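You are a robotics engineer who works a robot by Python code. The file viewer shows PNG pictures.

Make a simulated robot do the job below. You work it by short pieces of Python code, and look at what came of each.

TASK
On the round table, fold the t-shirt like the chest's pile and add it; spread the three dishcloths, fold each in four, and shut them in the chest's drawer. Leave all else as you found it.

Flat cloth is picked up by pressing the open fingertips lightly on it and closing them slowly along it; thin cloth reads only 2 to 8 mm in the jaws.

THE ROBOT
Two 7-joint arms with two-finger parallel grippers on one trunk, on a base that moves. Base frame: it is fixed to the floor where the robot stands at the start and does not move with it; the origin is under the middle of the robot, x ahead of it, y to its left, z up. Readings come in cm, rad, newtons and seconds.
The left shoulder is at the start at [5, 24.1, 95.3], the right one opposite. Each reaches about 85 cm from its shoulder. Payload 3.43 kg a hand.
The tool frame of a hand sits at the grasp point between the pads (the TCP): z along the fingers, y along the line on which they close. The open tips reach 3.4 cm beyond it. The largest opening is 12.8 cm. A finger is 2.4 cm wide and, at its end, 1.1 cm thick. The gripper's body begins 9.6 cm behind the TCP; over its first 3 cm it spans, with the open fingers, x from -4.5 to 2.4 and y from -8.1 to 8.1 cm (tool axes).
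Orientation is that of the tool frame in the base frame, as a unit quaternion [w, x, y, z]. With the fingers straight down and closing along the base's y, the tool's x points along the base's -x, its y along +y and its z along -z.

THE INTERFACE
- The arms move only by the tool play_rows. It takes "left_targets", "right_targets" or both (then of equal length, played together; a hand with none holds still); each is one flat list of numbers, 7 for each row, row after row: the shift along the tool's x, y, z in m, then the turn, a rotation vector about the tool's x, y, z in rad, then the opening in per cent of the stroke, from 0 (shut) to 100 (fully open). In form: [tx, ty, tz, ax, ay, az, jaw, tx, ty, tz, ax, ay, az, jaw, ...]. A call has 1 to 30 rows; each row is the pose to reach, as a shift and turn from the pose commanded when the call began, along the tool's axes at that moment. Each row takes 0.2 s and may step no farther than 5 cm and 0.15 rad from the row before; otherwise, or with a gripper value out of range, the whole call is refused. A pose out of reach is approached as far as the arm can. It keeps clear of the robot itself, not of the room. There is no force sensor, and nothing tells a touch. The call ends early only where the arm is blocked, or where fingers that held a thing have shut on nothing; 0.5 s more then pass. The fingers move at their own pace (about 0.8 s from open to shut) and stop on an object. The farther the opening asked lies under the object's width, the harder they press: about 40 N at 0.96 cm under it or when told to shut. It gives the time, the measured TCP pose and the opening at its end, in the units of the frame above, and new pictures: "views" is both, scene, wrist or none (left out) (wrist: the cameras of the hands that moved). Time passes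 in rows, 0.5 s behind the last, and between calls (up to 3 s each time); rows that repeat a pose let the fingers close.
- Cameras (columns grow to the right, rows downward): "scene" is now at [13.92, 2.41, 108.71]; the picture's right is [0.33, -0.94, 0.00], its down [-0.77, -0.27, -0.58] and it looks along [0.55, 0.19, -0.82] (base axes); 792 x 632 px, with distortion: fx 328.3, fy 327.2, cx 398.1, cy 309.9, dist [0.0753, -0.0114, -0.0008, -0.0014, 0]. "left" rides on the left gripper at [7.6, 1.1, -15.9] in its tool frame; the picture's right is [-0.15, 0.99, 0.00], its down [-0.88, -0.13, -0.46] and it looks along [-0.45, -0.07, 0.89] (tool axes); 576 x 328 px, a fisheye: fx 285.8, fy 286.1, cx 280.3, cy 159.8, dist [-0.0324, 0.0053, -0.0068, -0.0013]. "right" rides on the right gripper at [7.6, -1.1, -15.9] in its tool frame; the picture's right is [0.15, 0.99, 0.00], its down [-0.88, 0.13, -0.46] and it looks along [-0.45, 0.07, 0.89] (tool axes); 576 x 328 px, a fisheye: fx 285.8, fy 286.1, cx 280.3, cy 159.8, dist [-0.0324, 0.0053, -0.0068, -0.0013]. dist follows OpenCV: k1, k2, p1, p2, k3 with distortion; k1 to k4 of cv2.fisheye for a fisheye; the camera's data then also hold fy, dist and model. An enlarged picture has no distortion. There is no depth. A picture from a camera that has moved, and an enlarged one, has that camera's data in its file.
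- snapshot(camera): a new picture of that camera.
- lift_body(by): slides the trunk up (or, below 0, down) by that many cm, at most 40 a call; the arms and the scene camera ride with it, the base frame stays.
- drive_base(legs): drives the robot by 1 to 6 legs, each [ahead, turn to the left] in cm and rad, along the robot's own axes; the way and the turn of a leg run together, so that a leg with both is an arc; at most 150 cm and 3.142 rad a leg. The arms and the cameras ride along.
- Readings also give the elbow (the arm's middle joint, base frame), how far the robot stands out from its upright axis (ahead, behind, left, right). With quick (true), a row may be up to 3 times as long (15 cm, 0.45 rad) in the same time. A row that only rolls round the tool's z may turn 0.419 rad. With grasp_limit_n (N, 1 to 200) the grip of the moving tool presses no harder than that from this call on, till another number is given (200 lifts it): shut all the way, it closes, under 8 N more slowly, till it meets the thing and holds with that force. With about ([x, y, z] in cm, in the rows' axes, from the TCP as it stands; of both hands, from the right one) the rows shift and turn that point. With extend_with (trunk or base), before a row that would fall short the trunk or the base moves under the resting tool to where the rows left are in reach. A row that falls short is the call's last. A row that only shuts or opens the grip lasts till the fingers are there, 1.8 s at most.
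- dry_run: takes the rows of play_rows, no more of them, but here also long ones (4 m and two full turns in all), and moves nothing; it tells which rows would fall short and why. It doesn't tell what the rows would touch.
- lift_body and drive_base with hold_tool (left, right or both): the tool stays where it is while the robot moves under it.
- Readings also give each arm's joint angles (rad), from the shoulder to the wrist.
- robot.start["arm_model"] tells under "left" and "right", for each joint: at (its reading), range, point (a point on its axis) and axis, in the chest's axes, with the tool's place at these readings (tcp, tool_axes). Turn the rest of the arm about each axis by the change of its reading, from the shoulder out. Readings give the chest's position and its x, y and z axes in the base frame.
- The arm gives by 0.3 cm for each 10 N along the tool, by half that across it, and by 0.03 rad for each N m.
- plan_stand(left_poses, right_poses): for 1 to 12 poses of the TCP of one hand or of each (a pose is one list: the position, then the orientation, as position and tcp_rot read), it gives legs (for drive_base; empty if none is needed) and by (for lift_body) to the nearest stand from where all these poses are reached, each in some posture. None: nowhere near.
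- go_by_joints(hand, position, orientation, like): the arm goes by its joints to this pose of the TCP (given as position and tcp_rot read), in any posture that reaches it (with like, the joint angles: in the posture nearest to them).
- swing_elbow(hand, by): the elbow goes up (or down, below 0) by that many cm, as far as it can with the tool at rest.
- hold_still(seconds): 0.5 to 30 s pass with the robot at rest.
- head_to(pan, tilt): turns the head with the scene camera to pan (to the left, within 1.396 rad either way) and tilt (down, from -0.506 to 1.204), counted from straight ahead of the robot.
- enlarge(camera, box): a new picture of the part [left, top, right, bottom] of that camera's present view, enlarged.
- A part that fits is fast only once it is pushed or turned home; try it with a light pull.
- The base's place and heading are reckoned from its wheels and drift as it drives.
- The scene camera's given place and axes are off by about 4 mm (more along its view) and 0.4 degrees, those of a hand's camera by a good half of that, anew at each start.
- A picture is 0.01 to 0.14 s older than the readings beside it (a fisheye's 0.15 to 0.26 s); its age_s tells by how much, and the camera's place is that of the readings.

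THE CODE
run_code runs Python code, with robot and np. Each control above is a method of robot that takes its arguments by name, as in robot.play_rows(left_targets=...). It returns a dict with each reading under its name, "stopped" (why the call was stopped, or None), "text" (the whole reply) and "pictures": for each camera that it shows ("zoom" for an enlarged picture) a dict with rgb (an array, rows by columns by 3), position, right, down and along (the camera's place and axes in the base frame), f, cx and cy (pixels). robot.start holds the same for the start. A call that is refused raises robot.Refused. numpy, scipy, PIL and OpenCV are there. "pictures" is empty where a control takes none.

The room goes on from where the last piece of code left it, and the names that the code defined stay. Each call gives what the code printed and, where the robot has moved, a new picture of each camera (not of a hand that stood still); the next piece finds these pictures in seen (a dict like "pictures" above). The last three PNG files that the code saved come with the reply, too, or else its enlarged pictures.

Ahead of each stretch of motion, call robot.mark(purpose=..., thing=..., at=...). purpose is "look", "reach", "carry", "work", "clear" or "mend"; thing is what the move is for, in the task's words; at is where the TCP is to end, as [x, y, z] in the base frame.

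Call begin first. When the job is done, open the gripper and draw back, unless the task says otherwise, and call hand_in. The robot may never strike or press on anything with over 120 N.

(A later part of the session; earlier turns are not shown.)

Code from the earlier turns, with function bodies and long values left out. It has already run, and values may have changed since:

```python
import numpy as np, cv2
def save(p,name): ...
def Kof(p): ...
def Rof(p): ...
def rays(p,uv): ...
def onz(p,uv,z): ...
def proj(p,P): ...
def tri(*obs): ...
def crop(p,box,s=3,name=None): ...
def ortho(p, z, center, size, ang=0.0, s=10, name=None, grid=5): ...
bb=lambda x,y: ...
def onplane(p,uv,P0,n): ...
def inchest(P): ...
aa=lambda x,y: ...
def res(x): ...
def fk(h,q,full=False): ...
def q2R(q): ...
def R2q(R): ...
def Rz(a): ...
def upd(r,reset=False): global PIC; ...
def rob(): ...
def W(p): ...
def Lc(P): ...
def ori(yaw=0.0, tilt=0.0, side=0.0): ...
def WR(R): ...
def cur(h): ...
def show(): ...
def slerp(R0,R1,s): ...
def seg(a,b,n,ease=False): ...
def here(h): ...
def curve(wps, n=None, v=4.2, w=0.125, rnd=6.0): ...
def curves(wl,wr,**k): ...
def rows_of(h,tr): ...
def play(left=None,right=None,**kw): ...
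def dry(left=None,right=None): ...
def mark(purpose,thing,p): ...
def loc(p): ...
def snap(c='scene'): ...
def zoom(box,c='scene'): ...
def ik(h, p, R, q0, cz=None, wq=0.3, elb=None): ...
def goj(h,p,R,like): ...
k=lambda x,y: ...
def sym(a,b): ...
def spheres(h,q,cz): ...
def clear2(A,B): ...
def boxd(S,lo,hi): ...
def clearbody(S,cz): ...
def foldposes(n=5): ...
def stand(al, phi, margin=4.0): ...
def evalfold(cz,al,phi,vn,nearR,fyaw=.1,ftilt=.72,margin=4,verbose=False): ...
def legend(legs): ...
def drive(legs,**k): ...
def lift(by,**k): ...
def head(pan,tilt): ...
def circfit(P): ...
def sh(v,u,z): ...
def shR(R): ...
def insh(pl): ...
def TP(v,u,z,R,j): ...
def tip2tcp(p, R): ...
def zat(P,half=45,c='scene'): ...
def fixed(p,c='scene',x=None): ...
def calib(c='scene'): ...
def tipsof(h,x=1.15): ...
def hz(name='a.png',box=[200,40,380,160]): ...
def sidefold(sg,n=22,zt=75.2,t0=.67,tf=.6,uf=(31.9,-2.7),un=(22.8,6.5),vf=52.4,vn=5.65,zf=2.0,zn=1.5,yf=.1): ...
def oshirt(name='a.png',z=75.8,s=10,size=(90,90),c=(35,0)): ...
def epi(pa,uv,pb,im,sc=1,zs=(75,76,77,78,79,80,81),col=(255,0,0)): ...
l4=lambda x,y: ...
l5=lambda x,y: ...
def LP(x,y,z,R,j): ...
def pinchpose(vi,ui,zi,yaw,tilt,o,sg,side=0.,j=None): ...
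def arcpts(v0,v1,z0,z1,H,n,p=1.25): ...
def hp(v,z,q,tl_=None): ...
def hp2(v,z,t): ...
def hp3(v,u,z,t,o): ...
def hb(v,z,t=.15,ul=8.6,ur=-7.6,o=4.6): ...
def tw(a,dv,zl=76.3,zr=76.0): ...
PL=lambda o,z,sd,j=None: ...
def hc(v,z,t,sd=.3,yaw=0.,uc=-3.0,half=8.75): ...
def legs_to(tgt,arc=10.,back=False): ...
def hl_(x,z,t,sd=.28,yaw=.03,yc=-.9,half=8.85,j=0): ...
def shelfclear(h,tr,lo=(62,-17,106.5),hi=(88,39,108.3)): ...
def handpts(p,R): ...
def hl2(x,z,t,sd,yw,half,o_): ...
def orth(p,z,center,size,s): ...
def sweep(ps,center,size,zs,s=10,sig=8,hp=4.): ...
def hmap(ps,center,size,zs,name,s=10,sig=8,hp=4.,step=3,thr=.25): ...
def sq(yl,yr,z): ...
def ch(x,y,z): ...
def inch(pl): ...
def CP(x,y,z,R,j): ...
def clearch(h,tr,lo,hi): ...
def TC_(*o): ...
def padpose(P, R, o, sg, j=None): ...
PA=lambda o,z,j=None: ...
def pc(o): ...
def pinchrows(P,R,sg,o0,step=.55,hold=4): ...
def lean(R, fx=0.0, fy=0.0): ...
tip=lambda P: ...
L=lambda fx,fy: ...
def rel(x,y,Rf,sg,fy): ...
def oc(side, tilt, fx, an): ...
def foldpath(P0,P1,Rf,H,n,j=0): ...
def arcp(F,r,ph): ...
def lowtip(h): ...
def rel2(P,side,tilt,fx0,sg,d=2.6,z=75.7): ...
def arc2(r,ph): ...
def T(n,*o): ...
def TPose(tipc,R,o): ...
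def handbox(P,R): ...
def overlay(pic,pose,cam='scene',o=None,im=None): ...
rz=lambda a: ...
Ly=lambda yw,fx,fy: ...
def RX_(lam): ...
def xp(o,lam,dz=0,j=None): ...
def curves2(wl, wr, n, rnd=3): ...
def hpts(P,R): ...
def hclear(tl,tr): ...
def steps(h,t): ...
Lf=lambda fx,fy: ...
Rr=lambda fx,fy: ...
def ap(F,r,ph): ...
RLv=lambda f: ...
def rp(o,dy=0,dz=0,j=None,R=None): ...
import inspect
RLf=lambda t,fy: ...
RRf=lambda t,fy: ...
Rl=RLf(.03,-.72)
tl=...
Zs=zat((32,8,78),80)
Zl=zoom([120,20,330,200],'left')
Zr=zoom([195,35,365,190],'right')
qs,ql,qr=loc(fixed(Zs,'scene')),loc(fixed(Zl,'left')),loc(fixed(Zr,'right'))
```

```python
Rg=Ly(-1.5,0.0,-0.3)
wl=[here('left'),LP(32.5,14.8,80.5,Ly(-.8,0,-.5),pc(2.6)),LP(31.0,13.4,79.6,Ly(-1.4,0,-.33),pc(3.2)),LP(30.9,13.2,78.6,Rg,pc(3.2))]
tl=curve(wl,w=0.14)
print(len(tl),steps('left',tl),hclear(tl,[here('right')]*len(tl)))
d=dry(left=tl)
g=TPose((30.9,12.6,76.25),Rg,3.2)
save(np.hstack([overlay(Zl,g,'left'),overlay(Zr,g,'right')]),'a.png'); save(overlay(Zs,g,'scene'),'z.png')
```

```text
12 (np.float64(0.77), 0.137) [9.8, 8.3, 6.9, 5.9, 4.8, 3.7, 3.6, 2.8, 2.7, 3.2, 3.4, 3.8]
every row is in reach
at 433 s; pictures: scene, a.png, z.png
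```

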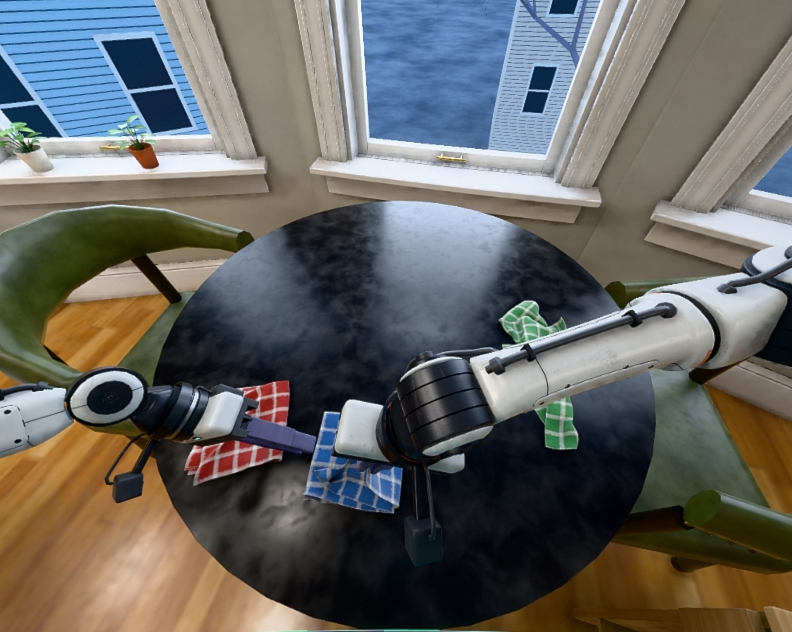

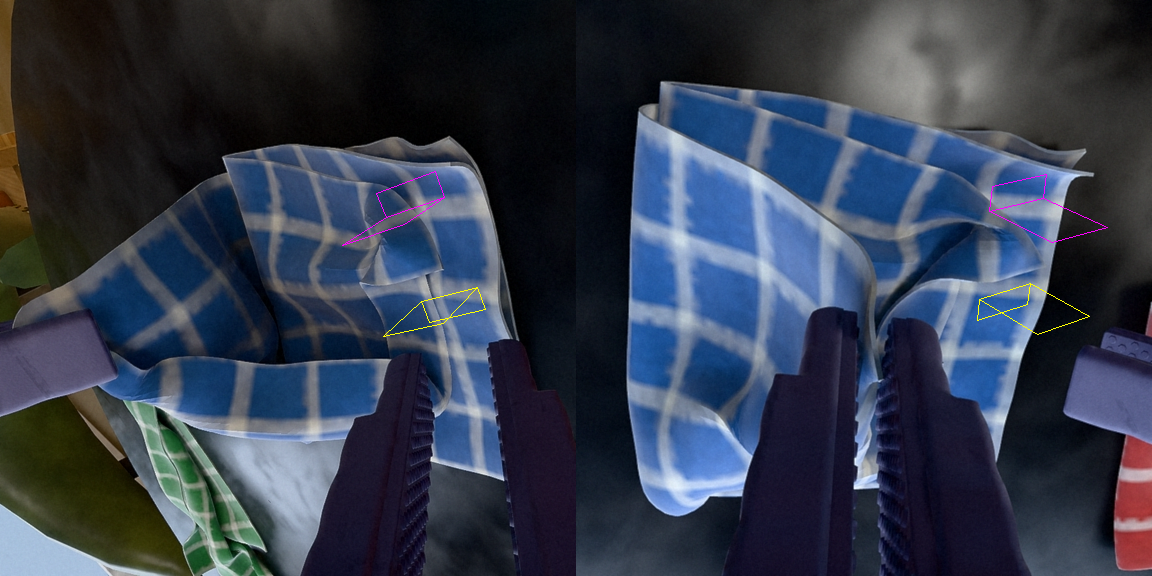

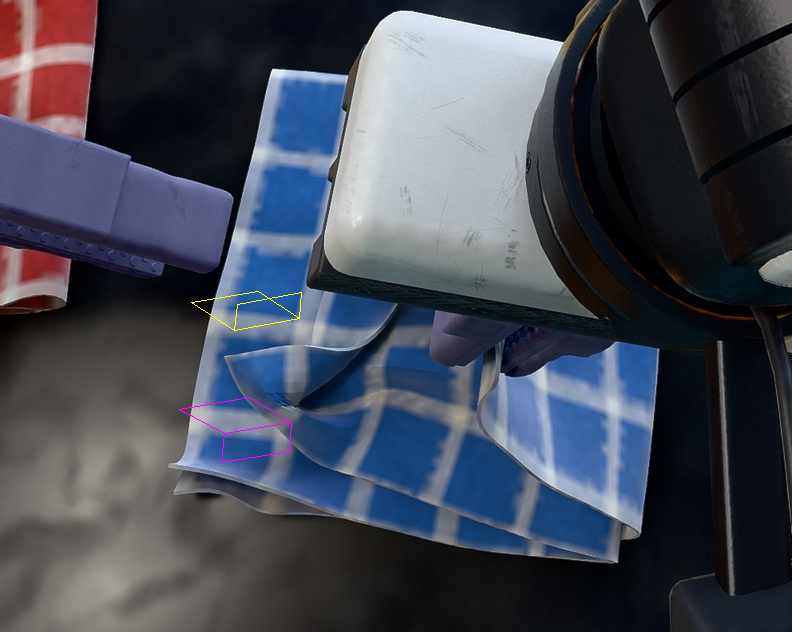

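```python
Rg=Ly(-1.5,0.0,-0.3)
wl=[here('left'),LP(32.5,15.3,80.5,Ly(-.8,0,-.55),pc(2.6)),LP(31.1,14.2,79.4,Ly(-1.4,0,-.36),pc(3.2)),TPose((30.9,12.7,78.0),Rg,3.2),TPose((30.9,12.35,75.95),Rg,3.2)]
tl=curve(wl,w=0.14,rnd=2)
tl+=[TPose((30.8,12.35,75.95),Rg,o) for o in (2.3,1.4)]+[(TPose((30.8,12.35,75.95),Rg,0)[0],Rg,0)]*3
print(len(tl),steps('left',tl),hclear(tl,[here('right')]*len(tl)))
mark('mend','blue dishcloth',tl[-1][0])
r=play(left=tl); show()
Zs=zat((32,8,78),80); save(Zs['rgb'],'z.png')
Zl,Zr=hz('h.png',[170,10,420,190])
```

```text
17 (np.float64(2.31), 0.132) [9.3, 7.9, 6.9, 6.1, 5.2, 4.8, 4.3, 3.8, 4.0, 4.4, 4.7, 5.7, 5.6, 5.6, 5.6, 5.6, 5.6]
left loc [30.881 13.28  79.24 ] err [ 0.081 -0.074  0.042] rerr 0.003 open 0.25 q [0.862, 0.918, -1.506, 2.138, 1.031, -1.103, -0.265] elb [ 20.477  47.648 108.4  ]
right loc [29.553  3.599 88.52 ] err [ 0.024  0.042 -0.023] rerr 0.005 open 0.67 q [1.344, 0.328, -1.772, 2.175, 1.019, -1.236, 2.014] elb [ 34.142 -32.121 114.5  ]
t 437.1 rob [ 6.64  37.99   1.458] chest z 121.61 out [41.0, 28.0, 54.0, 38.0]
at 437 s; pictures: scene, left, z.png, h.png
```

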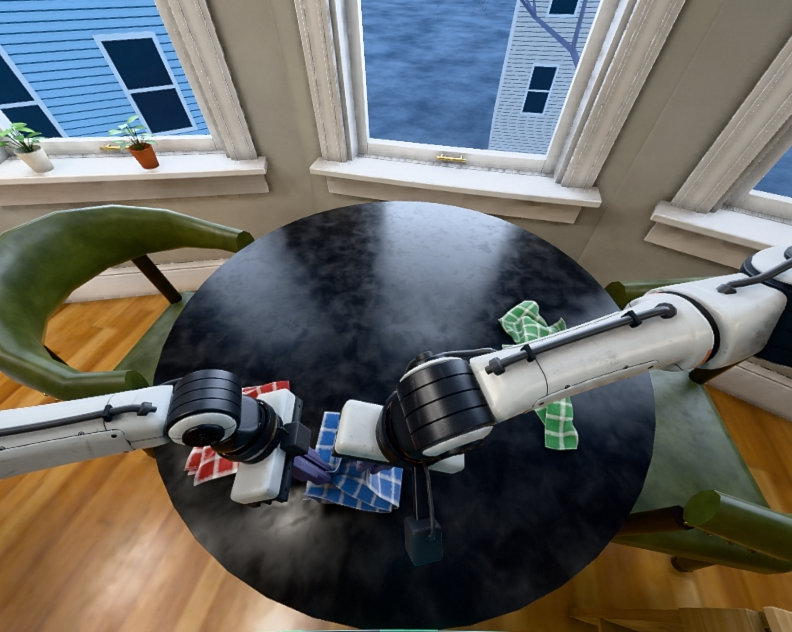

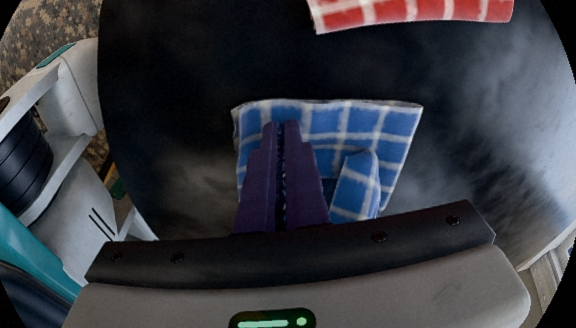

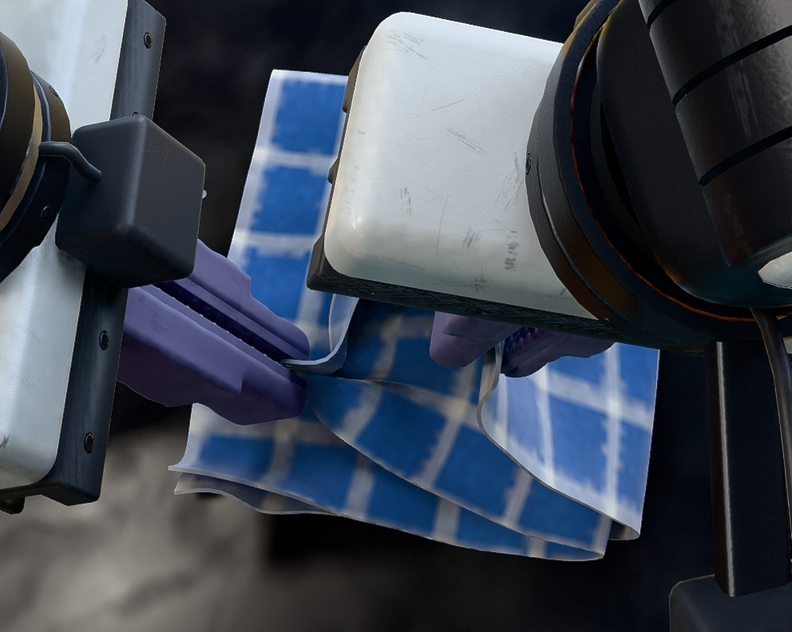

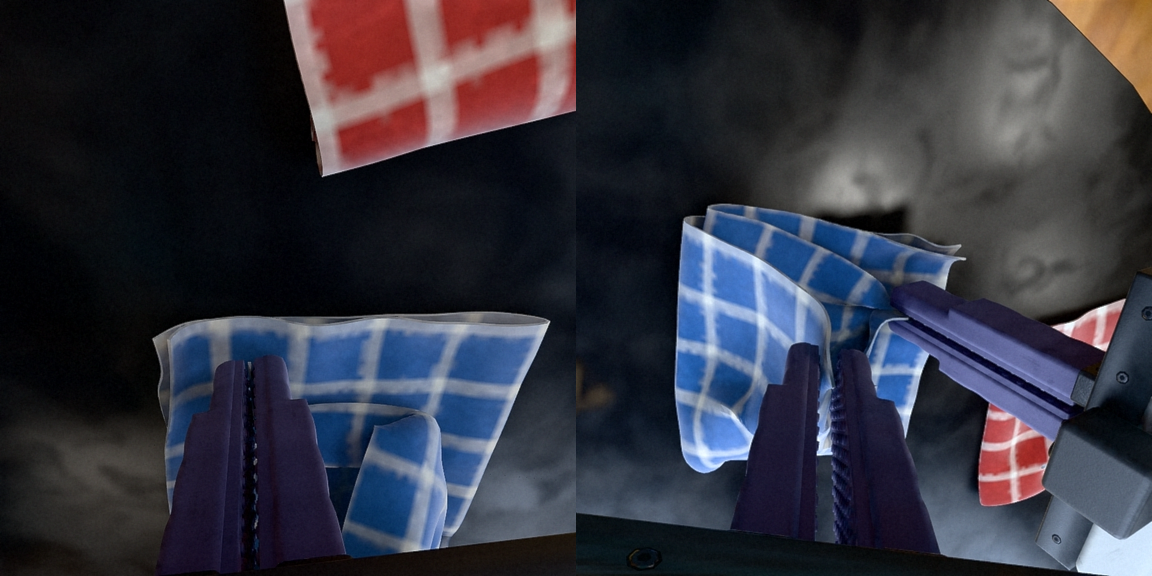

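```python
Re=Ly(-0.65,0.0,-0.42)
wl=[here('left'),(TPose((30.0,13.0,77.2),Ly(-1.2,0,-.36),0)),(TPose((28.9,13.8,77.0),Ly(-.85,0,-.42),0)),TPose((28.3,14.1,76.5),Re,0)]
tl=curve(wl,w=0.14,rnd=2)
print(len(tl),steps('left',tl),hclear(tl,[here('right')]*len(tl)))
mark('mend','blue dishcloth',tl[-1][0])
r=play(left=tl); show()
Zs=zat((32,8,78),80); save(Zs['rgb'],'z.png')
Zl,Zr=hz('h.png',[170,10,420,190])
```

```text
7 (np.float64(0.72), 0.136) [5.8, 5.3, 4.9, 4.3, 4.1, 4.0, 4.2]
left loc [28.345 15.418 79.58 ] err [ 0.045 -0.068 -0.025] rerr 0.003 open 0.25 q [0.679, 1.091, -1.374, 2.206, 1.086, -0.958, 0.424] elb [ 15.291  50.784 109.4  ]
right loc [29.553  3.599 88.52 ] err [ 0.024  0.042 -0.023] rerr 0.005 open 0.67 q [1.344, 0.328, -1.772, 2.175, 1.019, -1.236, 2.014] elb [ 34.142 -32.121 114.5  ]
t 438.9 rob [ 6.64  37.99   1.458] chest z 121.61 out [41.0, 28.0, 57.0, 38.0]
at 439 s; pictures: scene, left, z.png, h.png
```

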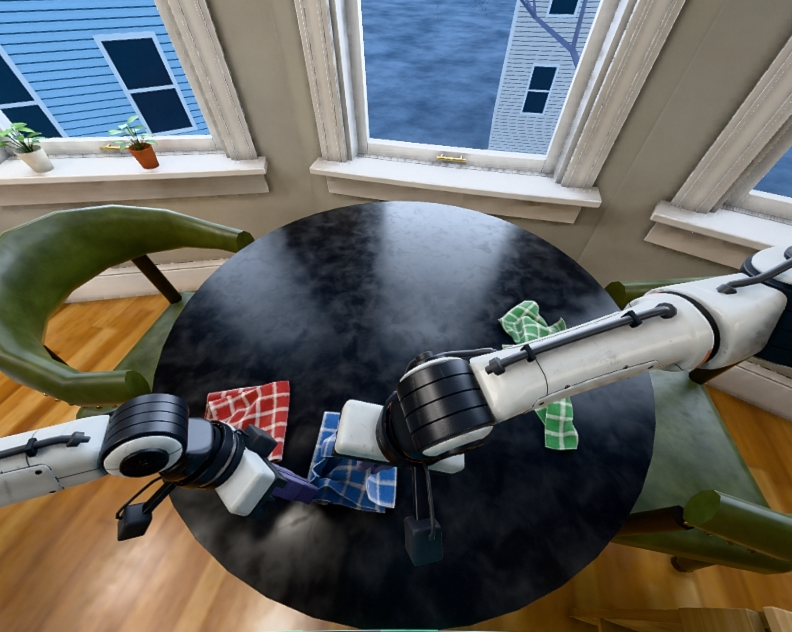

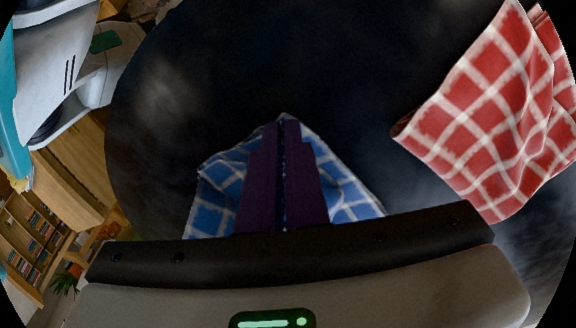

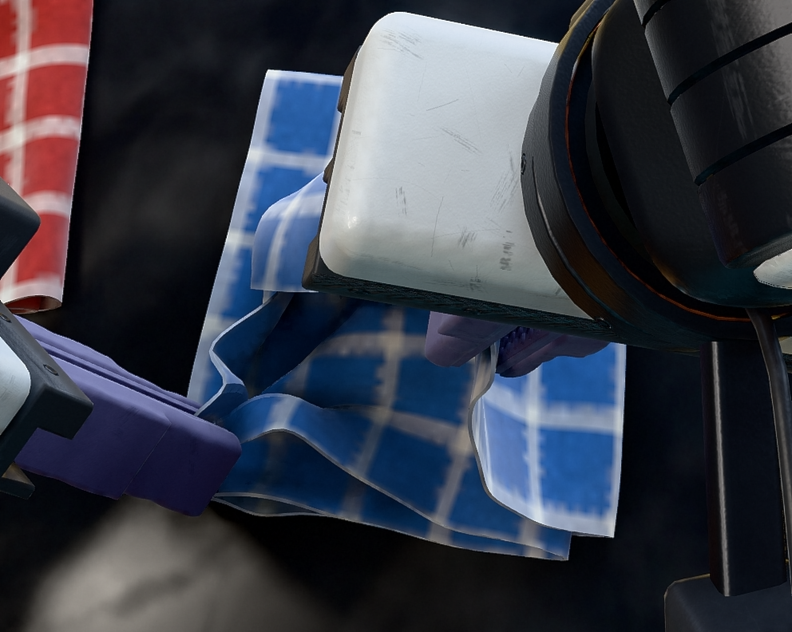

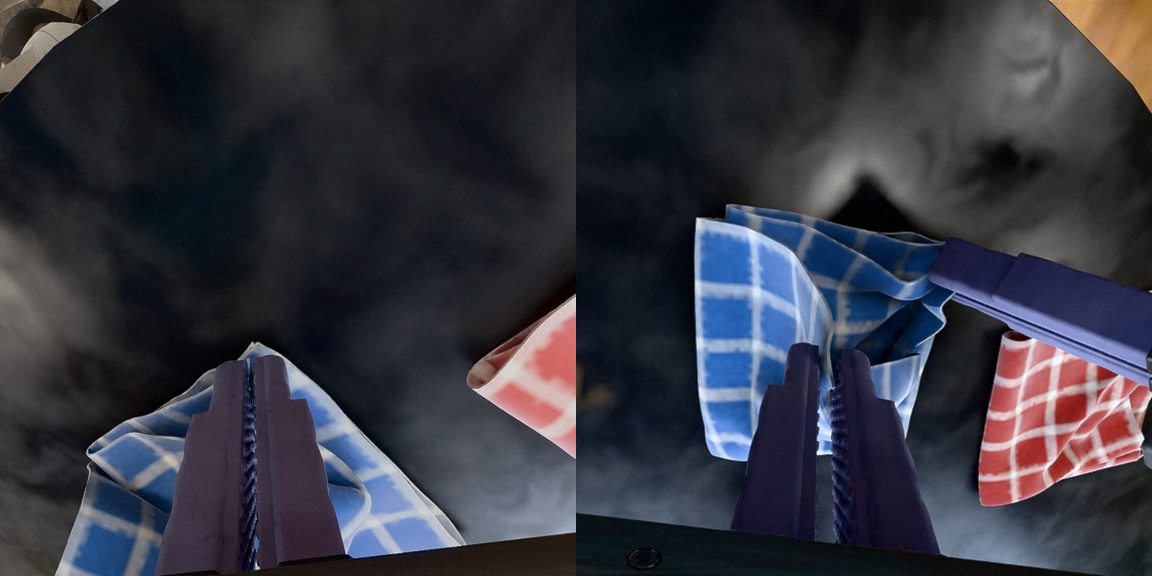

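```python
Zr=zoom([205,60,345,170],'right'); save(Zr['rgb'],'b.png')
Zl=zoom([170,90,400,240],'left'); save(Zl['rgb'],'a.png')
qs,ql,qr=loc(fixed(Zs,'scene')),loc(fixed(Zl,'left')),loc(fixed(Zr,'right'))
for uv in [(569,558),(615,535),(267,70),(215,497)]: print(uv,onz(qs,uv,75.5).round(1))
```

```text
(569, 558) [25.8  2.1 75.5]
(615, 535) [26.5  0.7 75.5]
(267, 70) [41.8 14.1 75.5]
(215, 497) [27.5 13.6 75.5]
at 439 s; pictures: b.png, a.png
```

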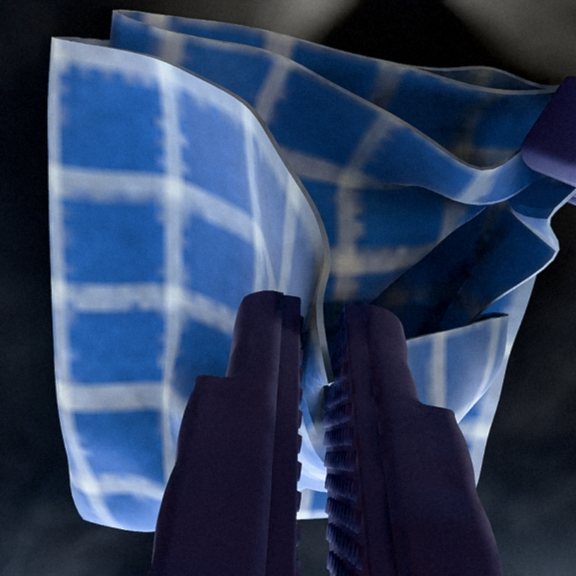

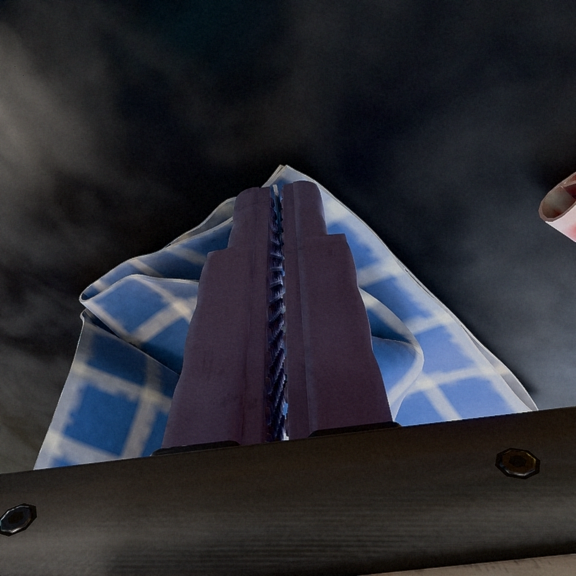

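```python
tl=[TPose((28.3,13.9,76.35),Re,1.4),TPose((28.3,14.0,76.35),Re,1.9),TPose((28.1,15.2,76.35),Re,1.9),TPose((27.9,16.8,76.4),Re,1.9),TPose((28.2,18.3,78.3),Re,1.9),TPose((29.5,18.8,81.5),Re,1.9)]
print(steps('left',tl))
mark('work','blue dishcloth',tl[-1][0])
r=play(left=tl); show()
Zs=zat((32,8,78),80); save(Zs['rgb'],'z.png')
Zl,Zr=hz('h.png',[170,10,420,220])
```

```text
(np.float64(3.49), 0.0)
left loc [29.514 20.2   84.56 ] err [ 0.014  0.014 -0.045] rerr 0.003 open 1.86 q [0.754, 1.279, -1.29, 2.264, 1.33, -0.986, 0.257] elb [ 12.679  53.407 114.2  ]
right loc [29.553  3.599 88.52 ] err [ 0.024  0.042 -0.023] rerr 0.005 open 0.67 q [1.344, 0.328, -1.772, 2.175, 1.019, -1.236, 2.014] elb [ 34.142 -32.121 114.5  ]
t 441.1 rob [ 6.64  37.99   1.458] chest z 121.61 out [41.0, 28.0, 60.0, 38.0]
at 441 s; pictures: scene, left, z.png, h.png
```

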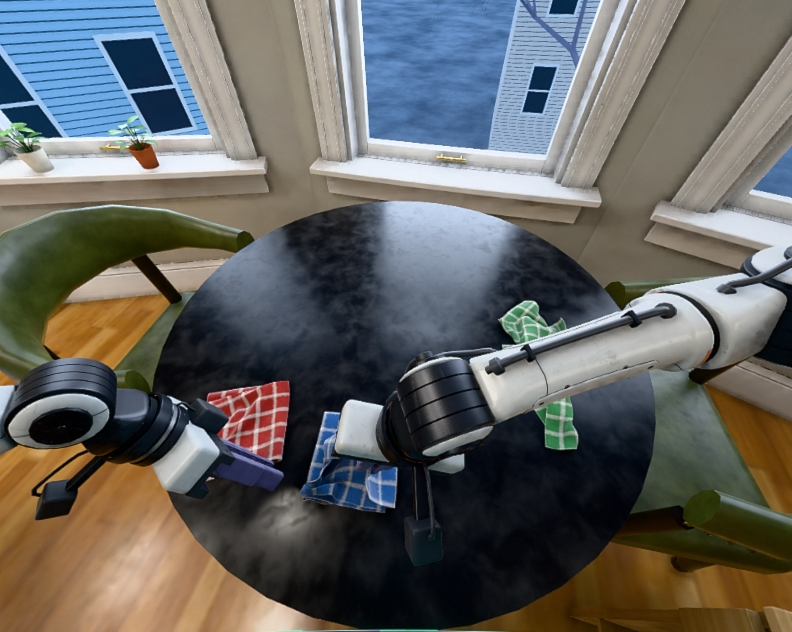

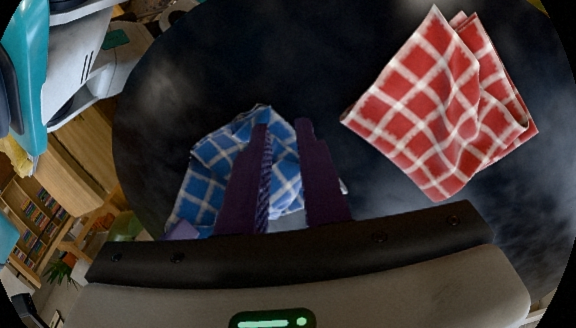

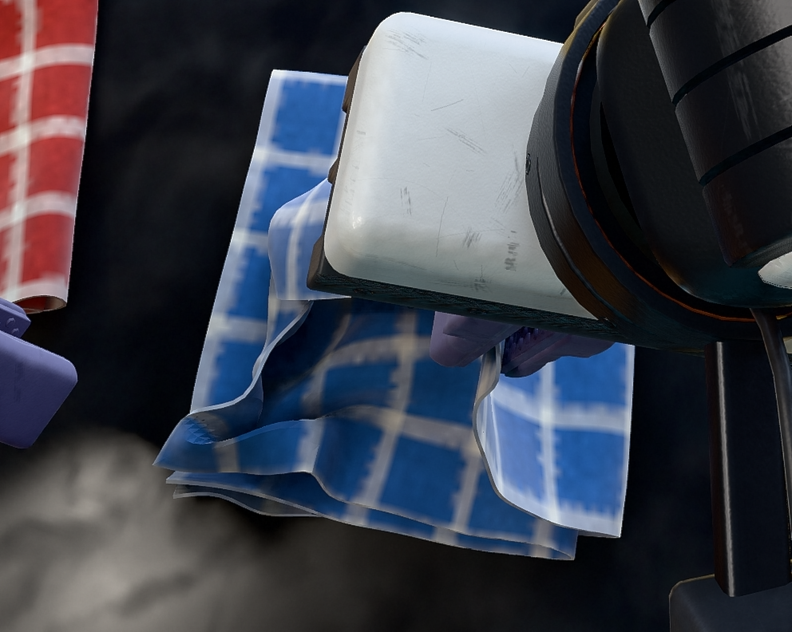

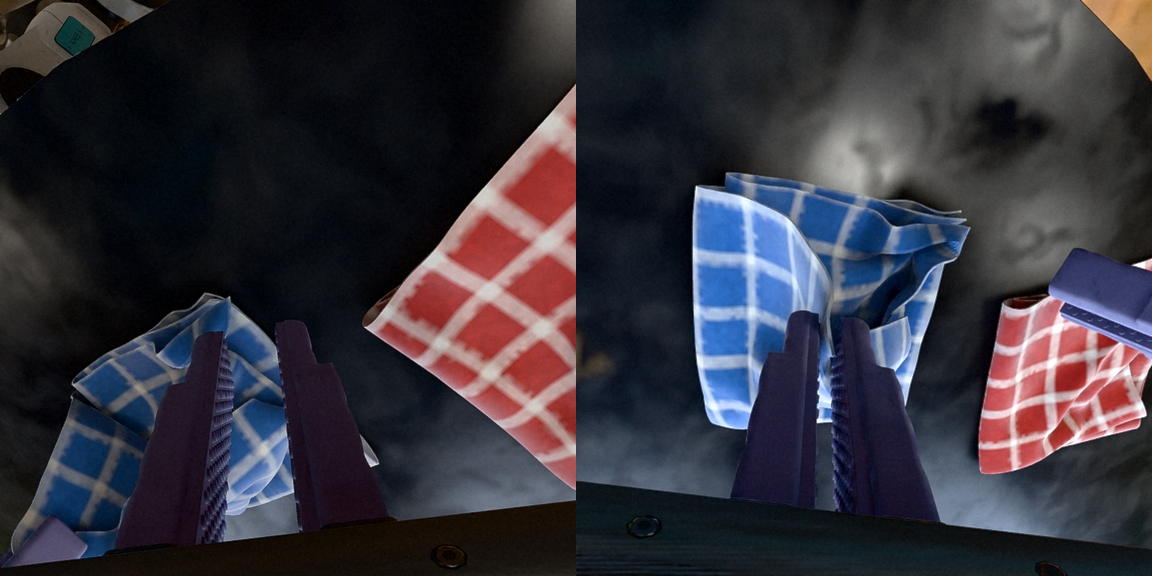

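```python
Zr=zoom([270,95,350,175],'right'); 
Zl=zoom([230,130,340,240],'left'); save(np.hstack([Zl['rgb'],Zr['rgb']]),'a.png')
Zs=zat((34,10,78),40); save(Zs['rgb'],'z.png')
qs,ql,qr=loc(fixed(Zs,'scene')),loc(fixed(Zl,'left')),loc(fixed(Zr,'right'))
```

```text
at 441 s; pictures: a.png, z.png
```

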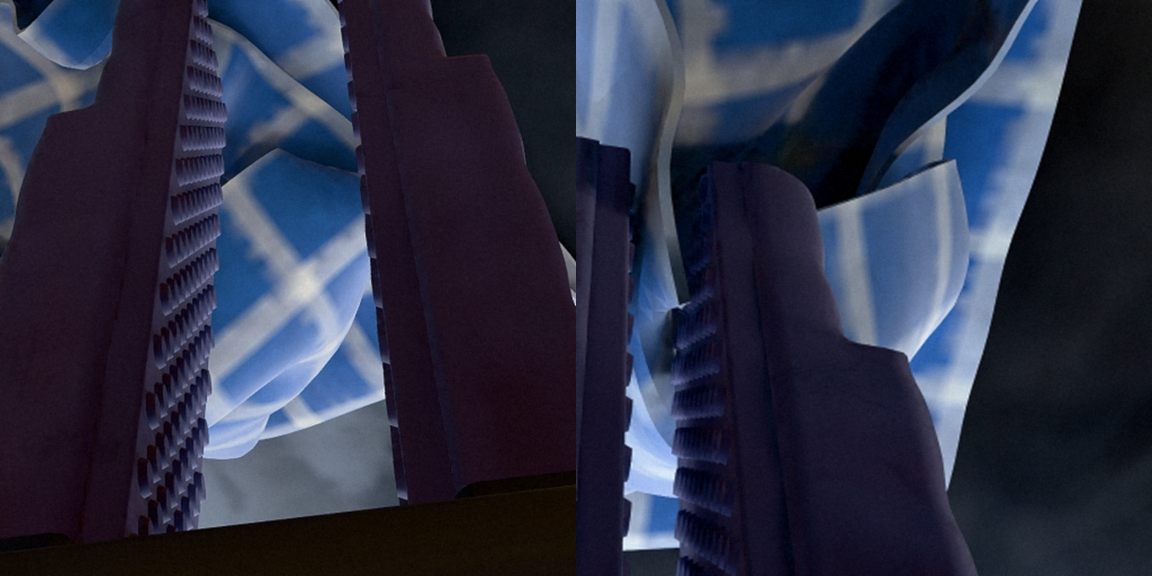

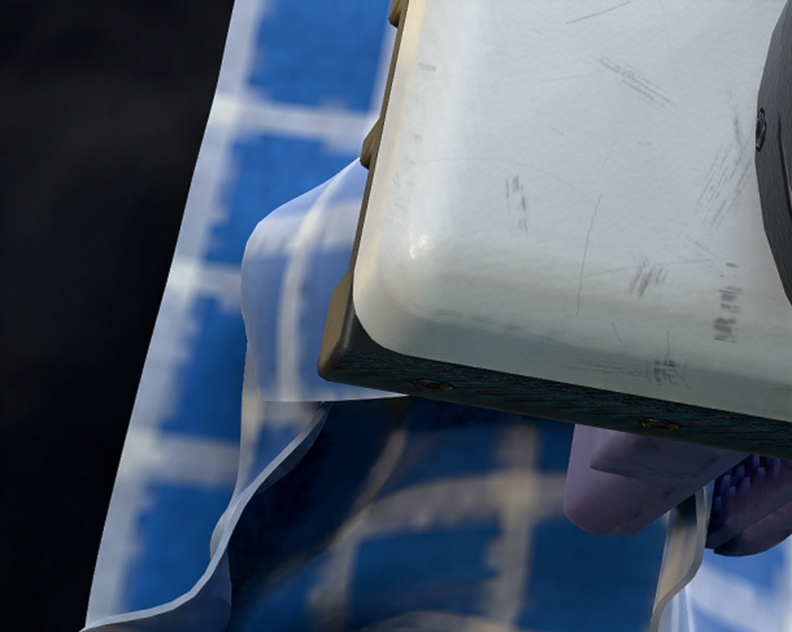

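```python
T('hem kink',(qs,(260,400)),(qr,(955-576,160)),(ql,(280,148)))
T('hem kink2',(qs,(260,400)),(qr,(955-576,160)))
T('kinkB',(qs,(260,400)),(ql,(358,172)))
T('line4 hem',(qs,(288,400)),(qr,(938-576,166)))
T('line4 hem l',(qs,(288,400)),(ql,(228,180)))
T('line4 hem lr',(qr,(938-576,166)),(ql,(228,180)))
T('cross4',(qs,(300,238)),(ql,(303,283)))
T('cross4r',(qr,(940-576,295)),(ql,(303,283)))
for z in (77,78,79): print(z,onz(qr,(845-576,200),z).round(1),onz(qs,(400,397),z).round(1))
```

```text
hem kink [33.3  12.47 76.49] [0.08, 0.09, 0.03]
hem kink2 [33.12 12.29 76.97] [0.03, 0.03]
kinkB [34.26 12.77 75.66] [0.76, 0.76]
line4 hem [32.93 11.72 77.53] [0.01, 0.01]
line4 hem l [32.9  11.74 77.4 ] [0.06, 0.06]
line4 hem lr [32.91 11.75 77.43] [0.07, 0.07]
cross4 [35.32 11.75 78.25] [0.01, 0.01]
cross4r [35.07 11.85 78.22] [0.22, 0.22]
77 [33.7 10.5 77. ] [33.1  9.9 77. ]
78 [33.2 10.  78. ] [32.8  9.8 78. ]
79 [32.6  9.6 79. ] [32.5  9.6 79. ]
at 441 s; pictures: none, as the robot has not moved
```

```python
Rk=Ly(-0.55,0.1,-0.72)
wl=[here('left'),TPose((30.3,13.5,81.0),Ly(-.6,0.05,-.6),0.6),TPose((30.6,10.0,79.0),Rk,0),TPose((31.0,9.2,77.1),Rk,0)]
t1=curve(wl,w=0.14,v=3.5,rnd=2)
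wl=[t1[-1],TPose((33.5,9.6,76.9),Rk,0),TPose((36.0,10.5,76.8),Ly(-.5,0.05,-.68),0),TPose((38.0,11.4,76.8),Ly(-.45,0,-.65),0)]
wr=[here('right'),LP(29.3,5.2,84.8,RRf(.12,.30),0),LP(29.4,6.6,83.7,RRf(.12,.30),0),LP(29.5,7.8,82.4,RRf(.12,.30),0)]
t2,tr2=curves2(wl,wr,5)
tl=t1+t2; tr=[here('right')]*len(t1)+tr2
print(len(tl),steps('left',tl),hclear(tl,tr)); d=dry(left=tl,right=tr)
im=overlay(Zs,t1[-1],'scene',o=0.01); save(im,'z.png')
save(np.hstack([overlay(Zl,t1[-1],'left',o=.01),overlay(Zr,t1[-1],'right',o=.01)]),'a.png')
```

```text
9 (np.float64(3.24), 0.124) [5.2, 4.5, 4.6, 5.2, 5.0, 4.7, 3.8, 4.1, 3.8]
every row is in reach
at 441 s; pictures: scene, z.png, a.png
```

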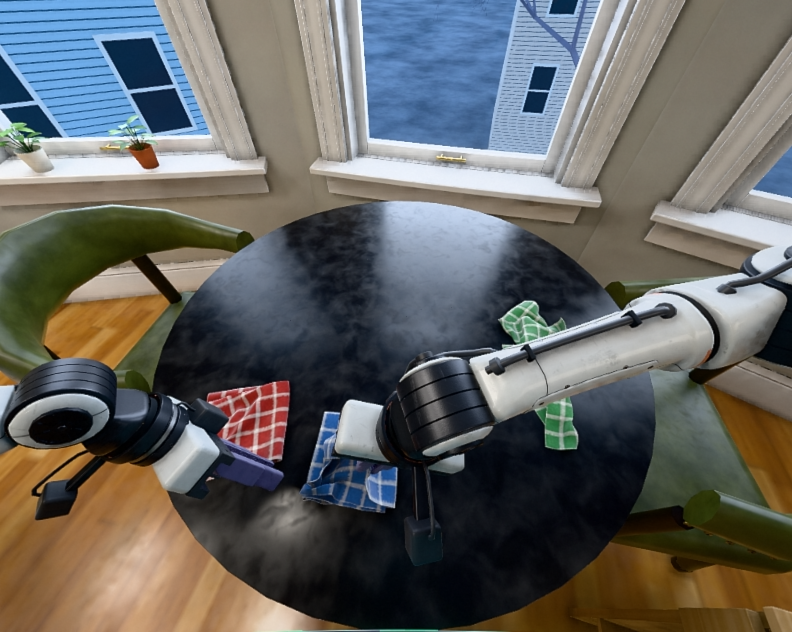

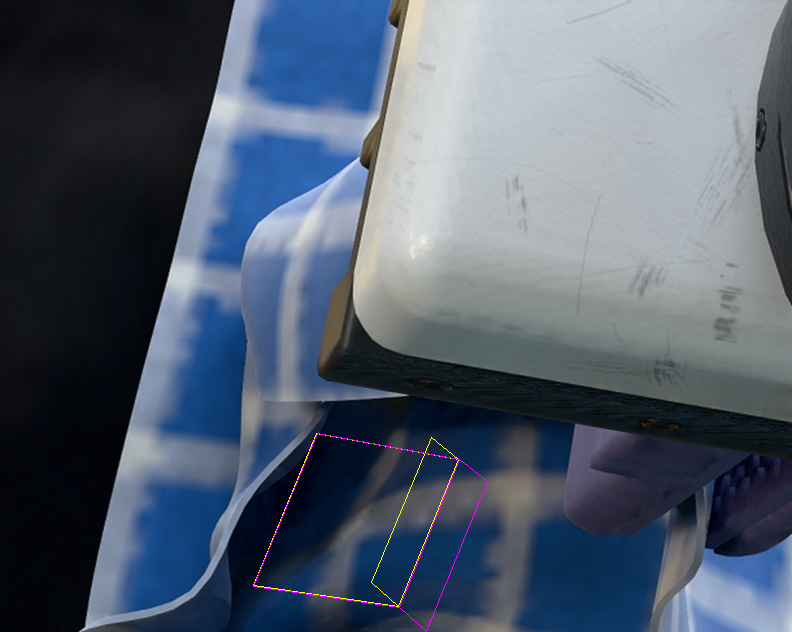

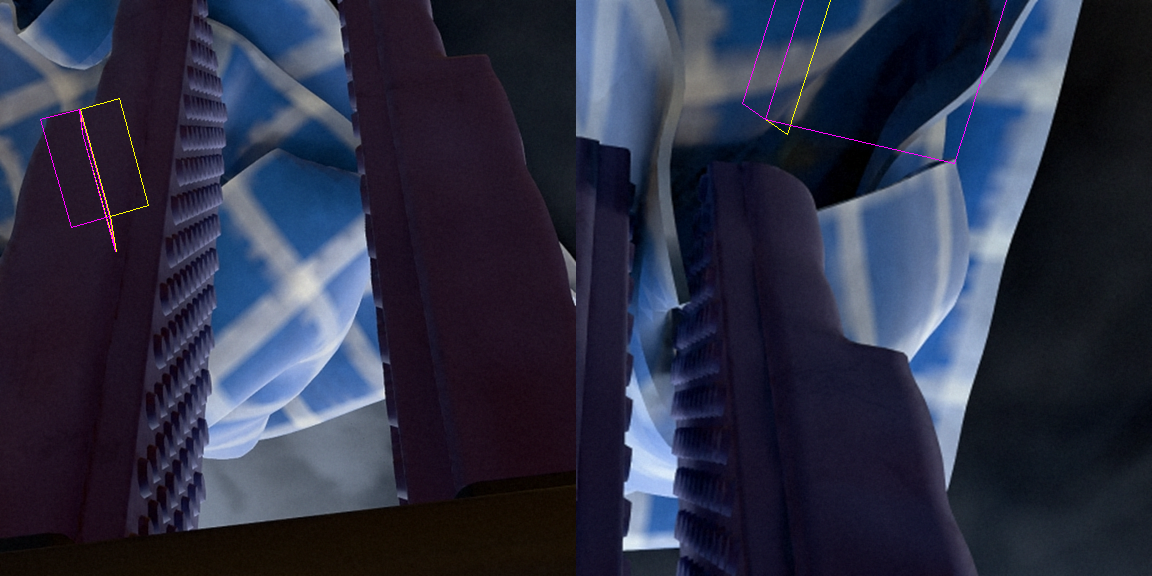

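```python
mark('mend','blue dishcloth',tl[-1][0])
r=play(left=tl,right=tr); show()
Zs=zat((34,9,78),80); save(Zs['rgb'],'z.png')
Zl,Zr=hz('h.png',[170,10,420,220])
```

```text
left loc [38.034 13.396 79.51 ] err [ 0.034 -0.062  0.003] rerr 0.004 open 0.0 q [0.757, 0.963, -1.316, 1.82, 1.571, -0.824, 0.147] elb [ 18.565  48.538 107.9  ]
right loc [29.835  6.791 85.73 ] err [ 0.006  0.034 -0.013] rerr 0.005 open 0.67 q [1.281, 0.222, -1.796, 2.046, 0.967, -1.216, 2.012] elb [ 34.279 -28.885 112.4  ]
t 443.4 rob [ 6.64  37.99   1.458] chest z 121.58 out [43.0, 28.0, 55.0, 35.0]
at 443 s; pictures: scene, right, left, z.png, h.png
```

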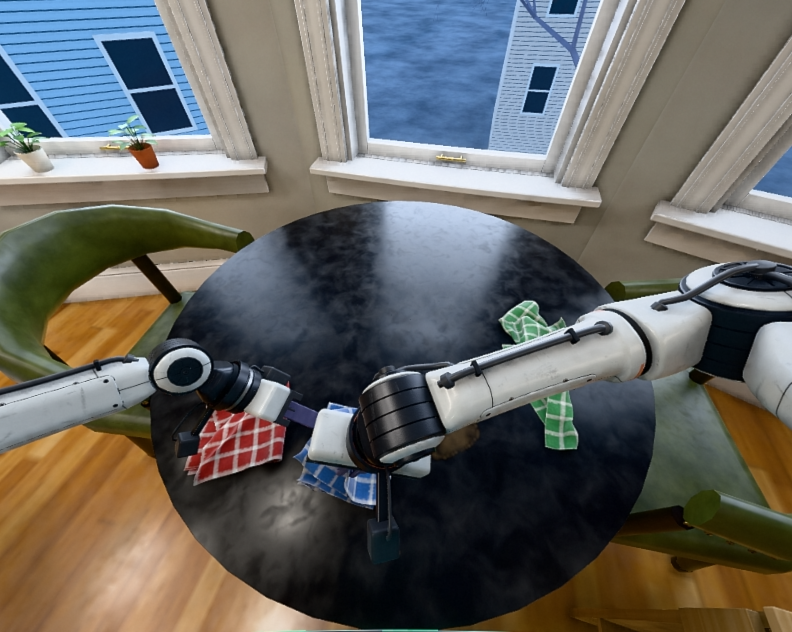

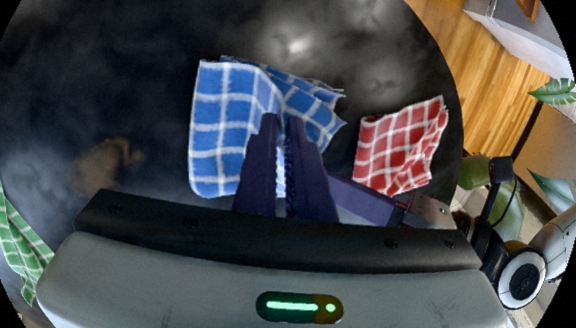

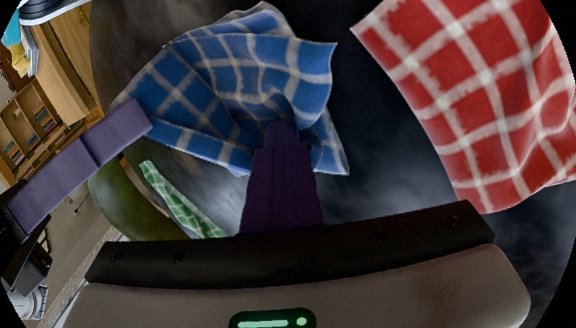

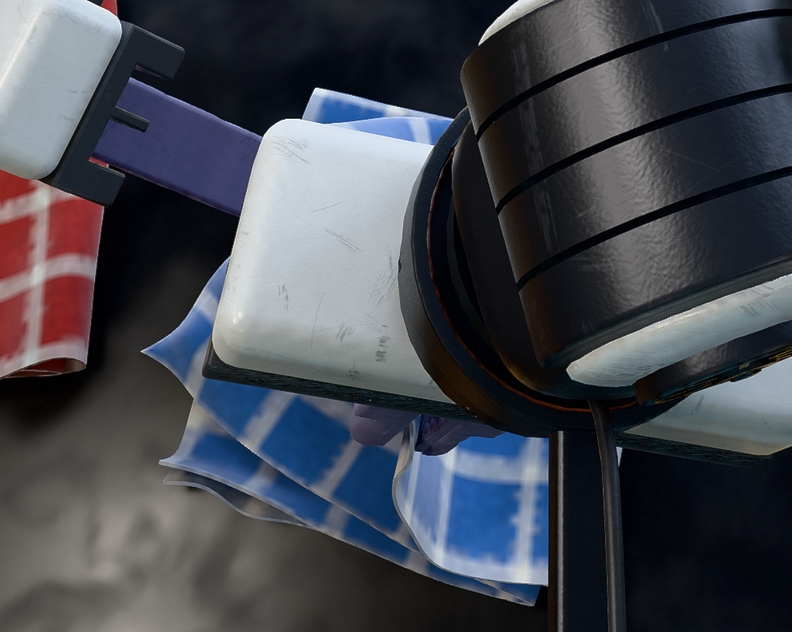

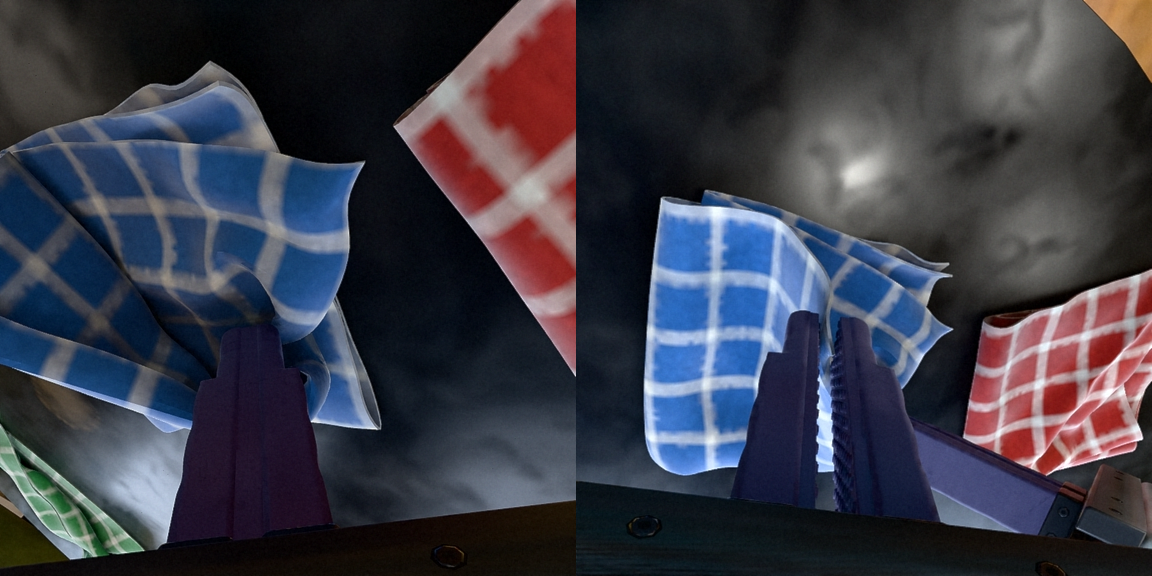

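```python
qs,ql,qr=loc(fixed(Zs,'scene')),loc(fixed(Zl,'left')),loc(fixed(Zr,'right'))
T('base near2',(qs,(160,462)),(ql,(218,82)),(qr,(952-576,276)))
T('base near1',(qs,(164,482)),(ql,(210,62)),(qr,(948-576,263)))
T('inner corner',(qs,(142,351)),(ql,(365,162)),(qr,(953-576,329)))
T('base far',(qs,(316,88)),(ql,(381,429)))
print('inner fold',onz(qs,(536,603),75.5).round(1),onz(qr,(704-576,191),75.5).round(1))
print('outer fold',onz(qr,(661-576,198),75.7).round(1),onz(qr,(650-576,455),75.7).round(1))
Zl2=zoom([150,60,380,260],'left'); save(Zl2['rgb'],'a.png')
```

```text
base near2 [30.07 16.37 76.53] [0.04, 0.03, 0.03]
base near1 [29.54 16.2  76.16] [0.05, 0.04, 0.05]
inner corner [33.92 18.11 75.12] [0.06, 0.02, 0.05]
base far [43.56 13.39 75.38] [0.1, 0.1]
inner fold [26.3  4.  75.5] [26.3  4.2 75.5]
outer fold [26.6  2.4 75.7] [40.2  0.7 75.7]
at 443 s; pictures: a.png
```

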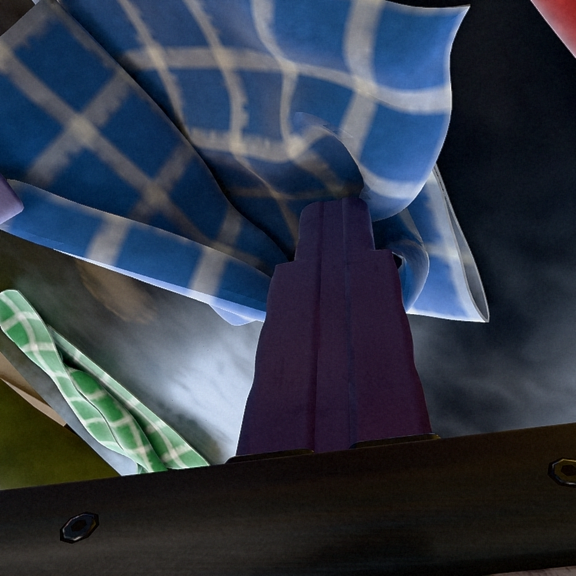

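```python
RR2=lambda fy:lean(ori(-0.15,0.08),0,fy)
wl=[here('left'),TPose((38.8,11.7,77.0),Ly(-.42,-.03,-.68),0),TPose((40.6,12.2,77.0),Ly(-.36,-.08,-.7),0),TPose((41.8,14.0,77.0),Ly(-.3,-.1,-.7),0),TPose((42.3,17.0,77.6),Ly(-.3,-.1,-.7),0)]
wr=[here('right'),LP(30.4,10.2,80.8,RR2(.32),0),LP(31.0,11.6,78.8,RR2(.32),0),LP(31.3,12.5,77.5,RR2(.3),0),LP(31.4,13.0,76.7,RR2(.25),0)]
tl,tr=curves2(wl,wr,7)
print(steps('left',tl),steps('right',tr),hclear(tl,tr)); d=dry(left=tl,right=tr)
```

```text
(np.float64(1.93), 0.057) (np.float64(1.89), 0.056) [3.3, 2.3, 2.2, 1.5, 1.3, 2.2, 2.9]
every row is in reach
at 443 s; pictures: scene
```

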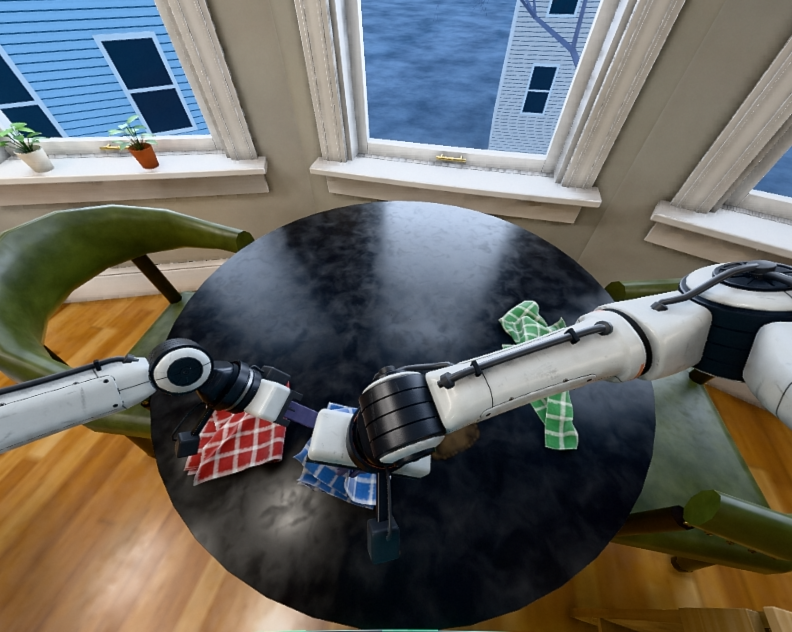

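```python
wl=[here('left'),TPose((38.8,11.7,77.0),Ly(-.42,-.08,-.72),0),TPose((40.6,12.2,77.0),Ly(-.36,-.16,-.76),0),TPose((41.8,14.0,77.0),Ly(-.3,-.18,-.76),0),TPose((42.3,17.0,77.6),Ly(-.3,-.18,-.76),0)]
wr=[here('right'),LP(30.4,10.0,80.8,RR2(.4),0),LP(31.0,11.4,78.8,RR2(.46),0),LP(31.3,12.4,77.5,RR2(.44),0),LP(31.4,13.0,76.8,RR2(.34),0)]
tl,tr=curves2(wl,wr,7)
hc=hclear(tl,tr); print(steps('left',tl),steps('right',tr),hc); d=dry(left=tl,right=tr)
if min(hc)>=2.5 and 'every row' in d['text']:
    mark('work','blue dishcloth',tr[-1][0])
    r=play(left=tl,right=tr); show()
    Zs=zat((35,9,78),80); save(Zs['rgb'],'z.png')
    Zl,Zr=hz('h.png',[170,10,420,220])
```

```text
(np.float64(1.93), 0.08) (np.float64(1.74), 0.084) [4.0, 4.1, 4.3, 4.1, 4.4, 5.0, 5.3]
every row is in reach
left loc [42.896 19.341 79.95 ] err [ 0.044  0.012 -0.065] rerr 0.007 open 0.0 q [0.799, 0.871, -1.199, 1.365, 1.984, -1.168, -0.148] elb [ 20.776  46.786 107.1  ]
right loc [31.315 11.941 79.99 ] err [-0.01   0.065 -0.048] rerr 0.003 open 0.67 q [1.155, 0.091, -1.817, 1.752, 0.949, -1.082, 1.976] elb [ 33.22  -24.869 108.6  ]
t 445.3 rob [ 6.65  37.99   1.458] chest z 121.54 out [51.0, 28.0, 53.0, 31.0]
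at 445 s; pictures: scene, right, left, z.png, h.png
```

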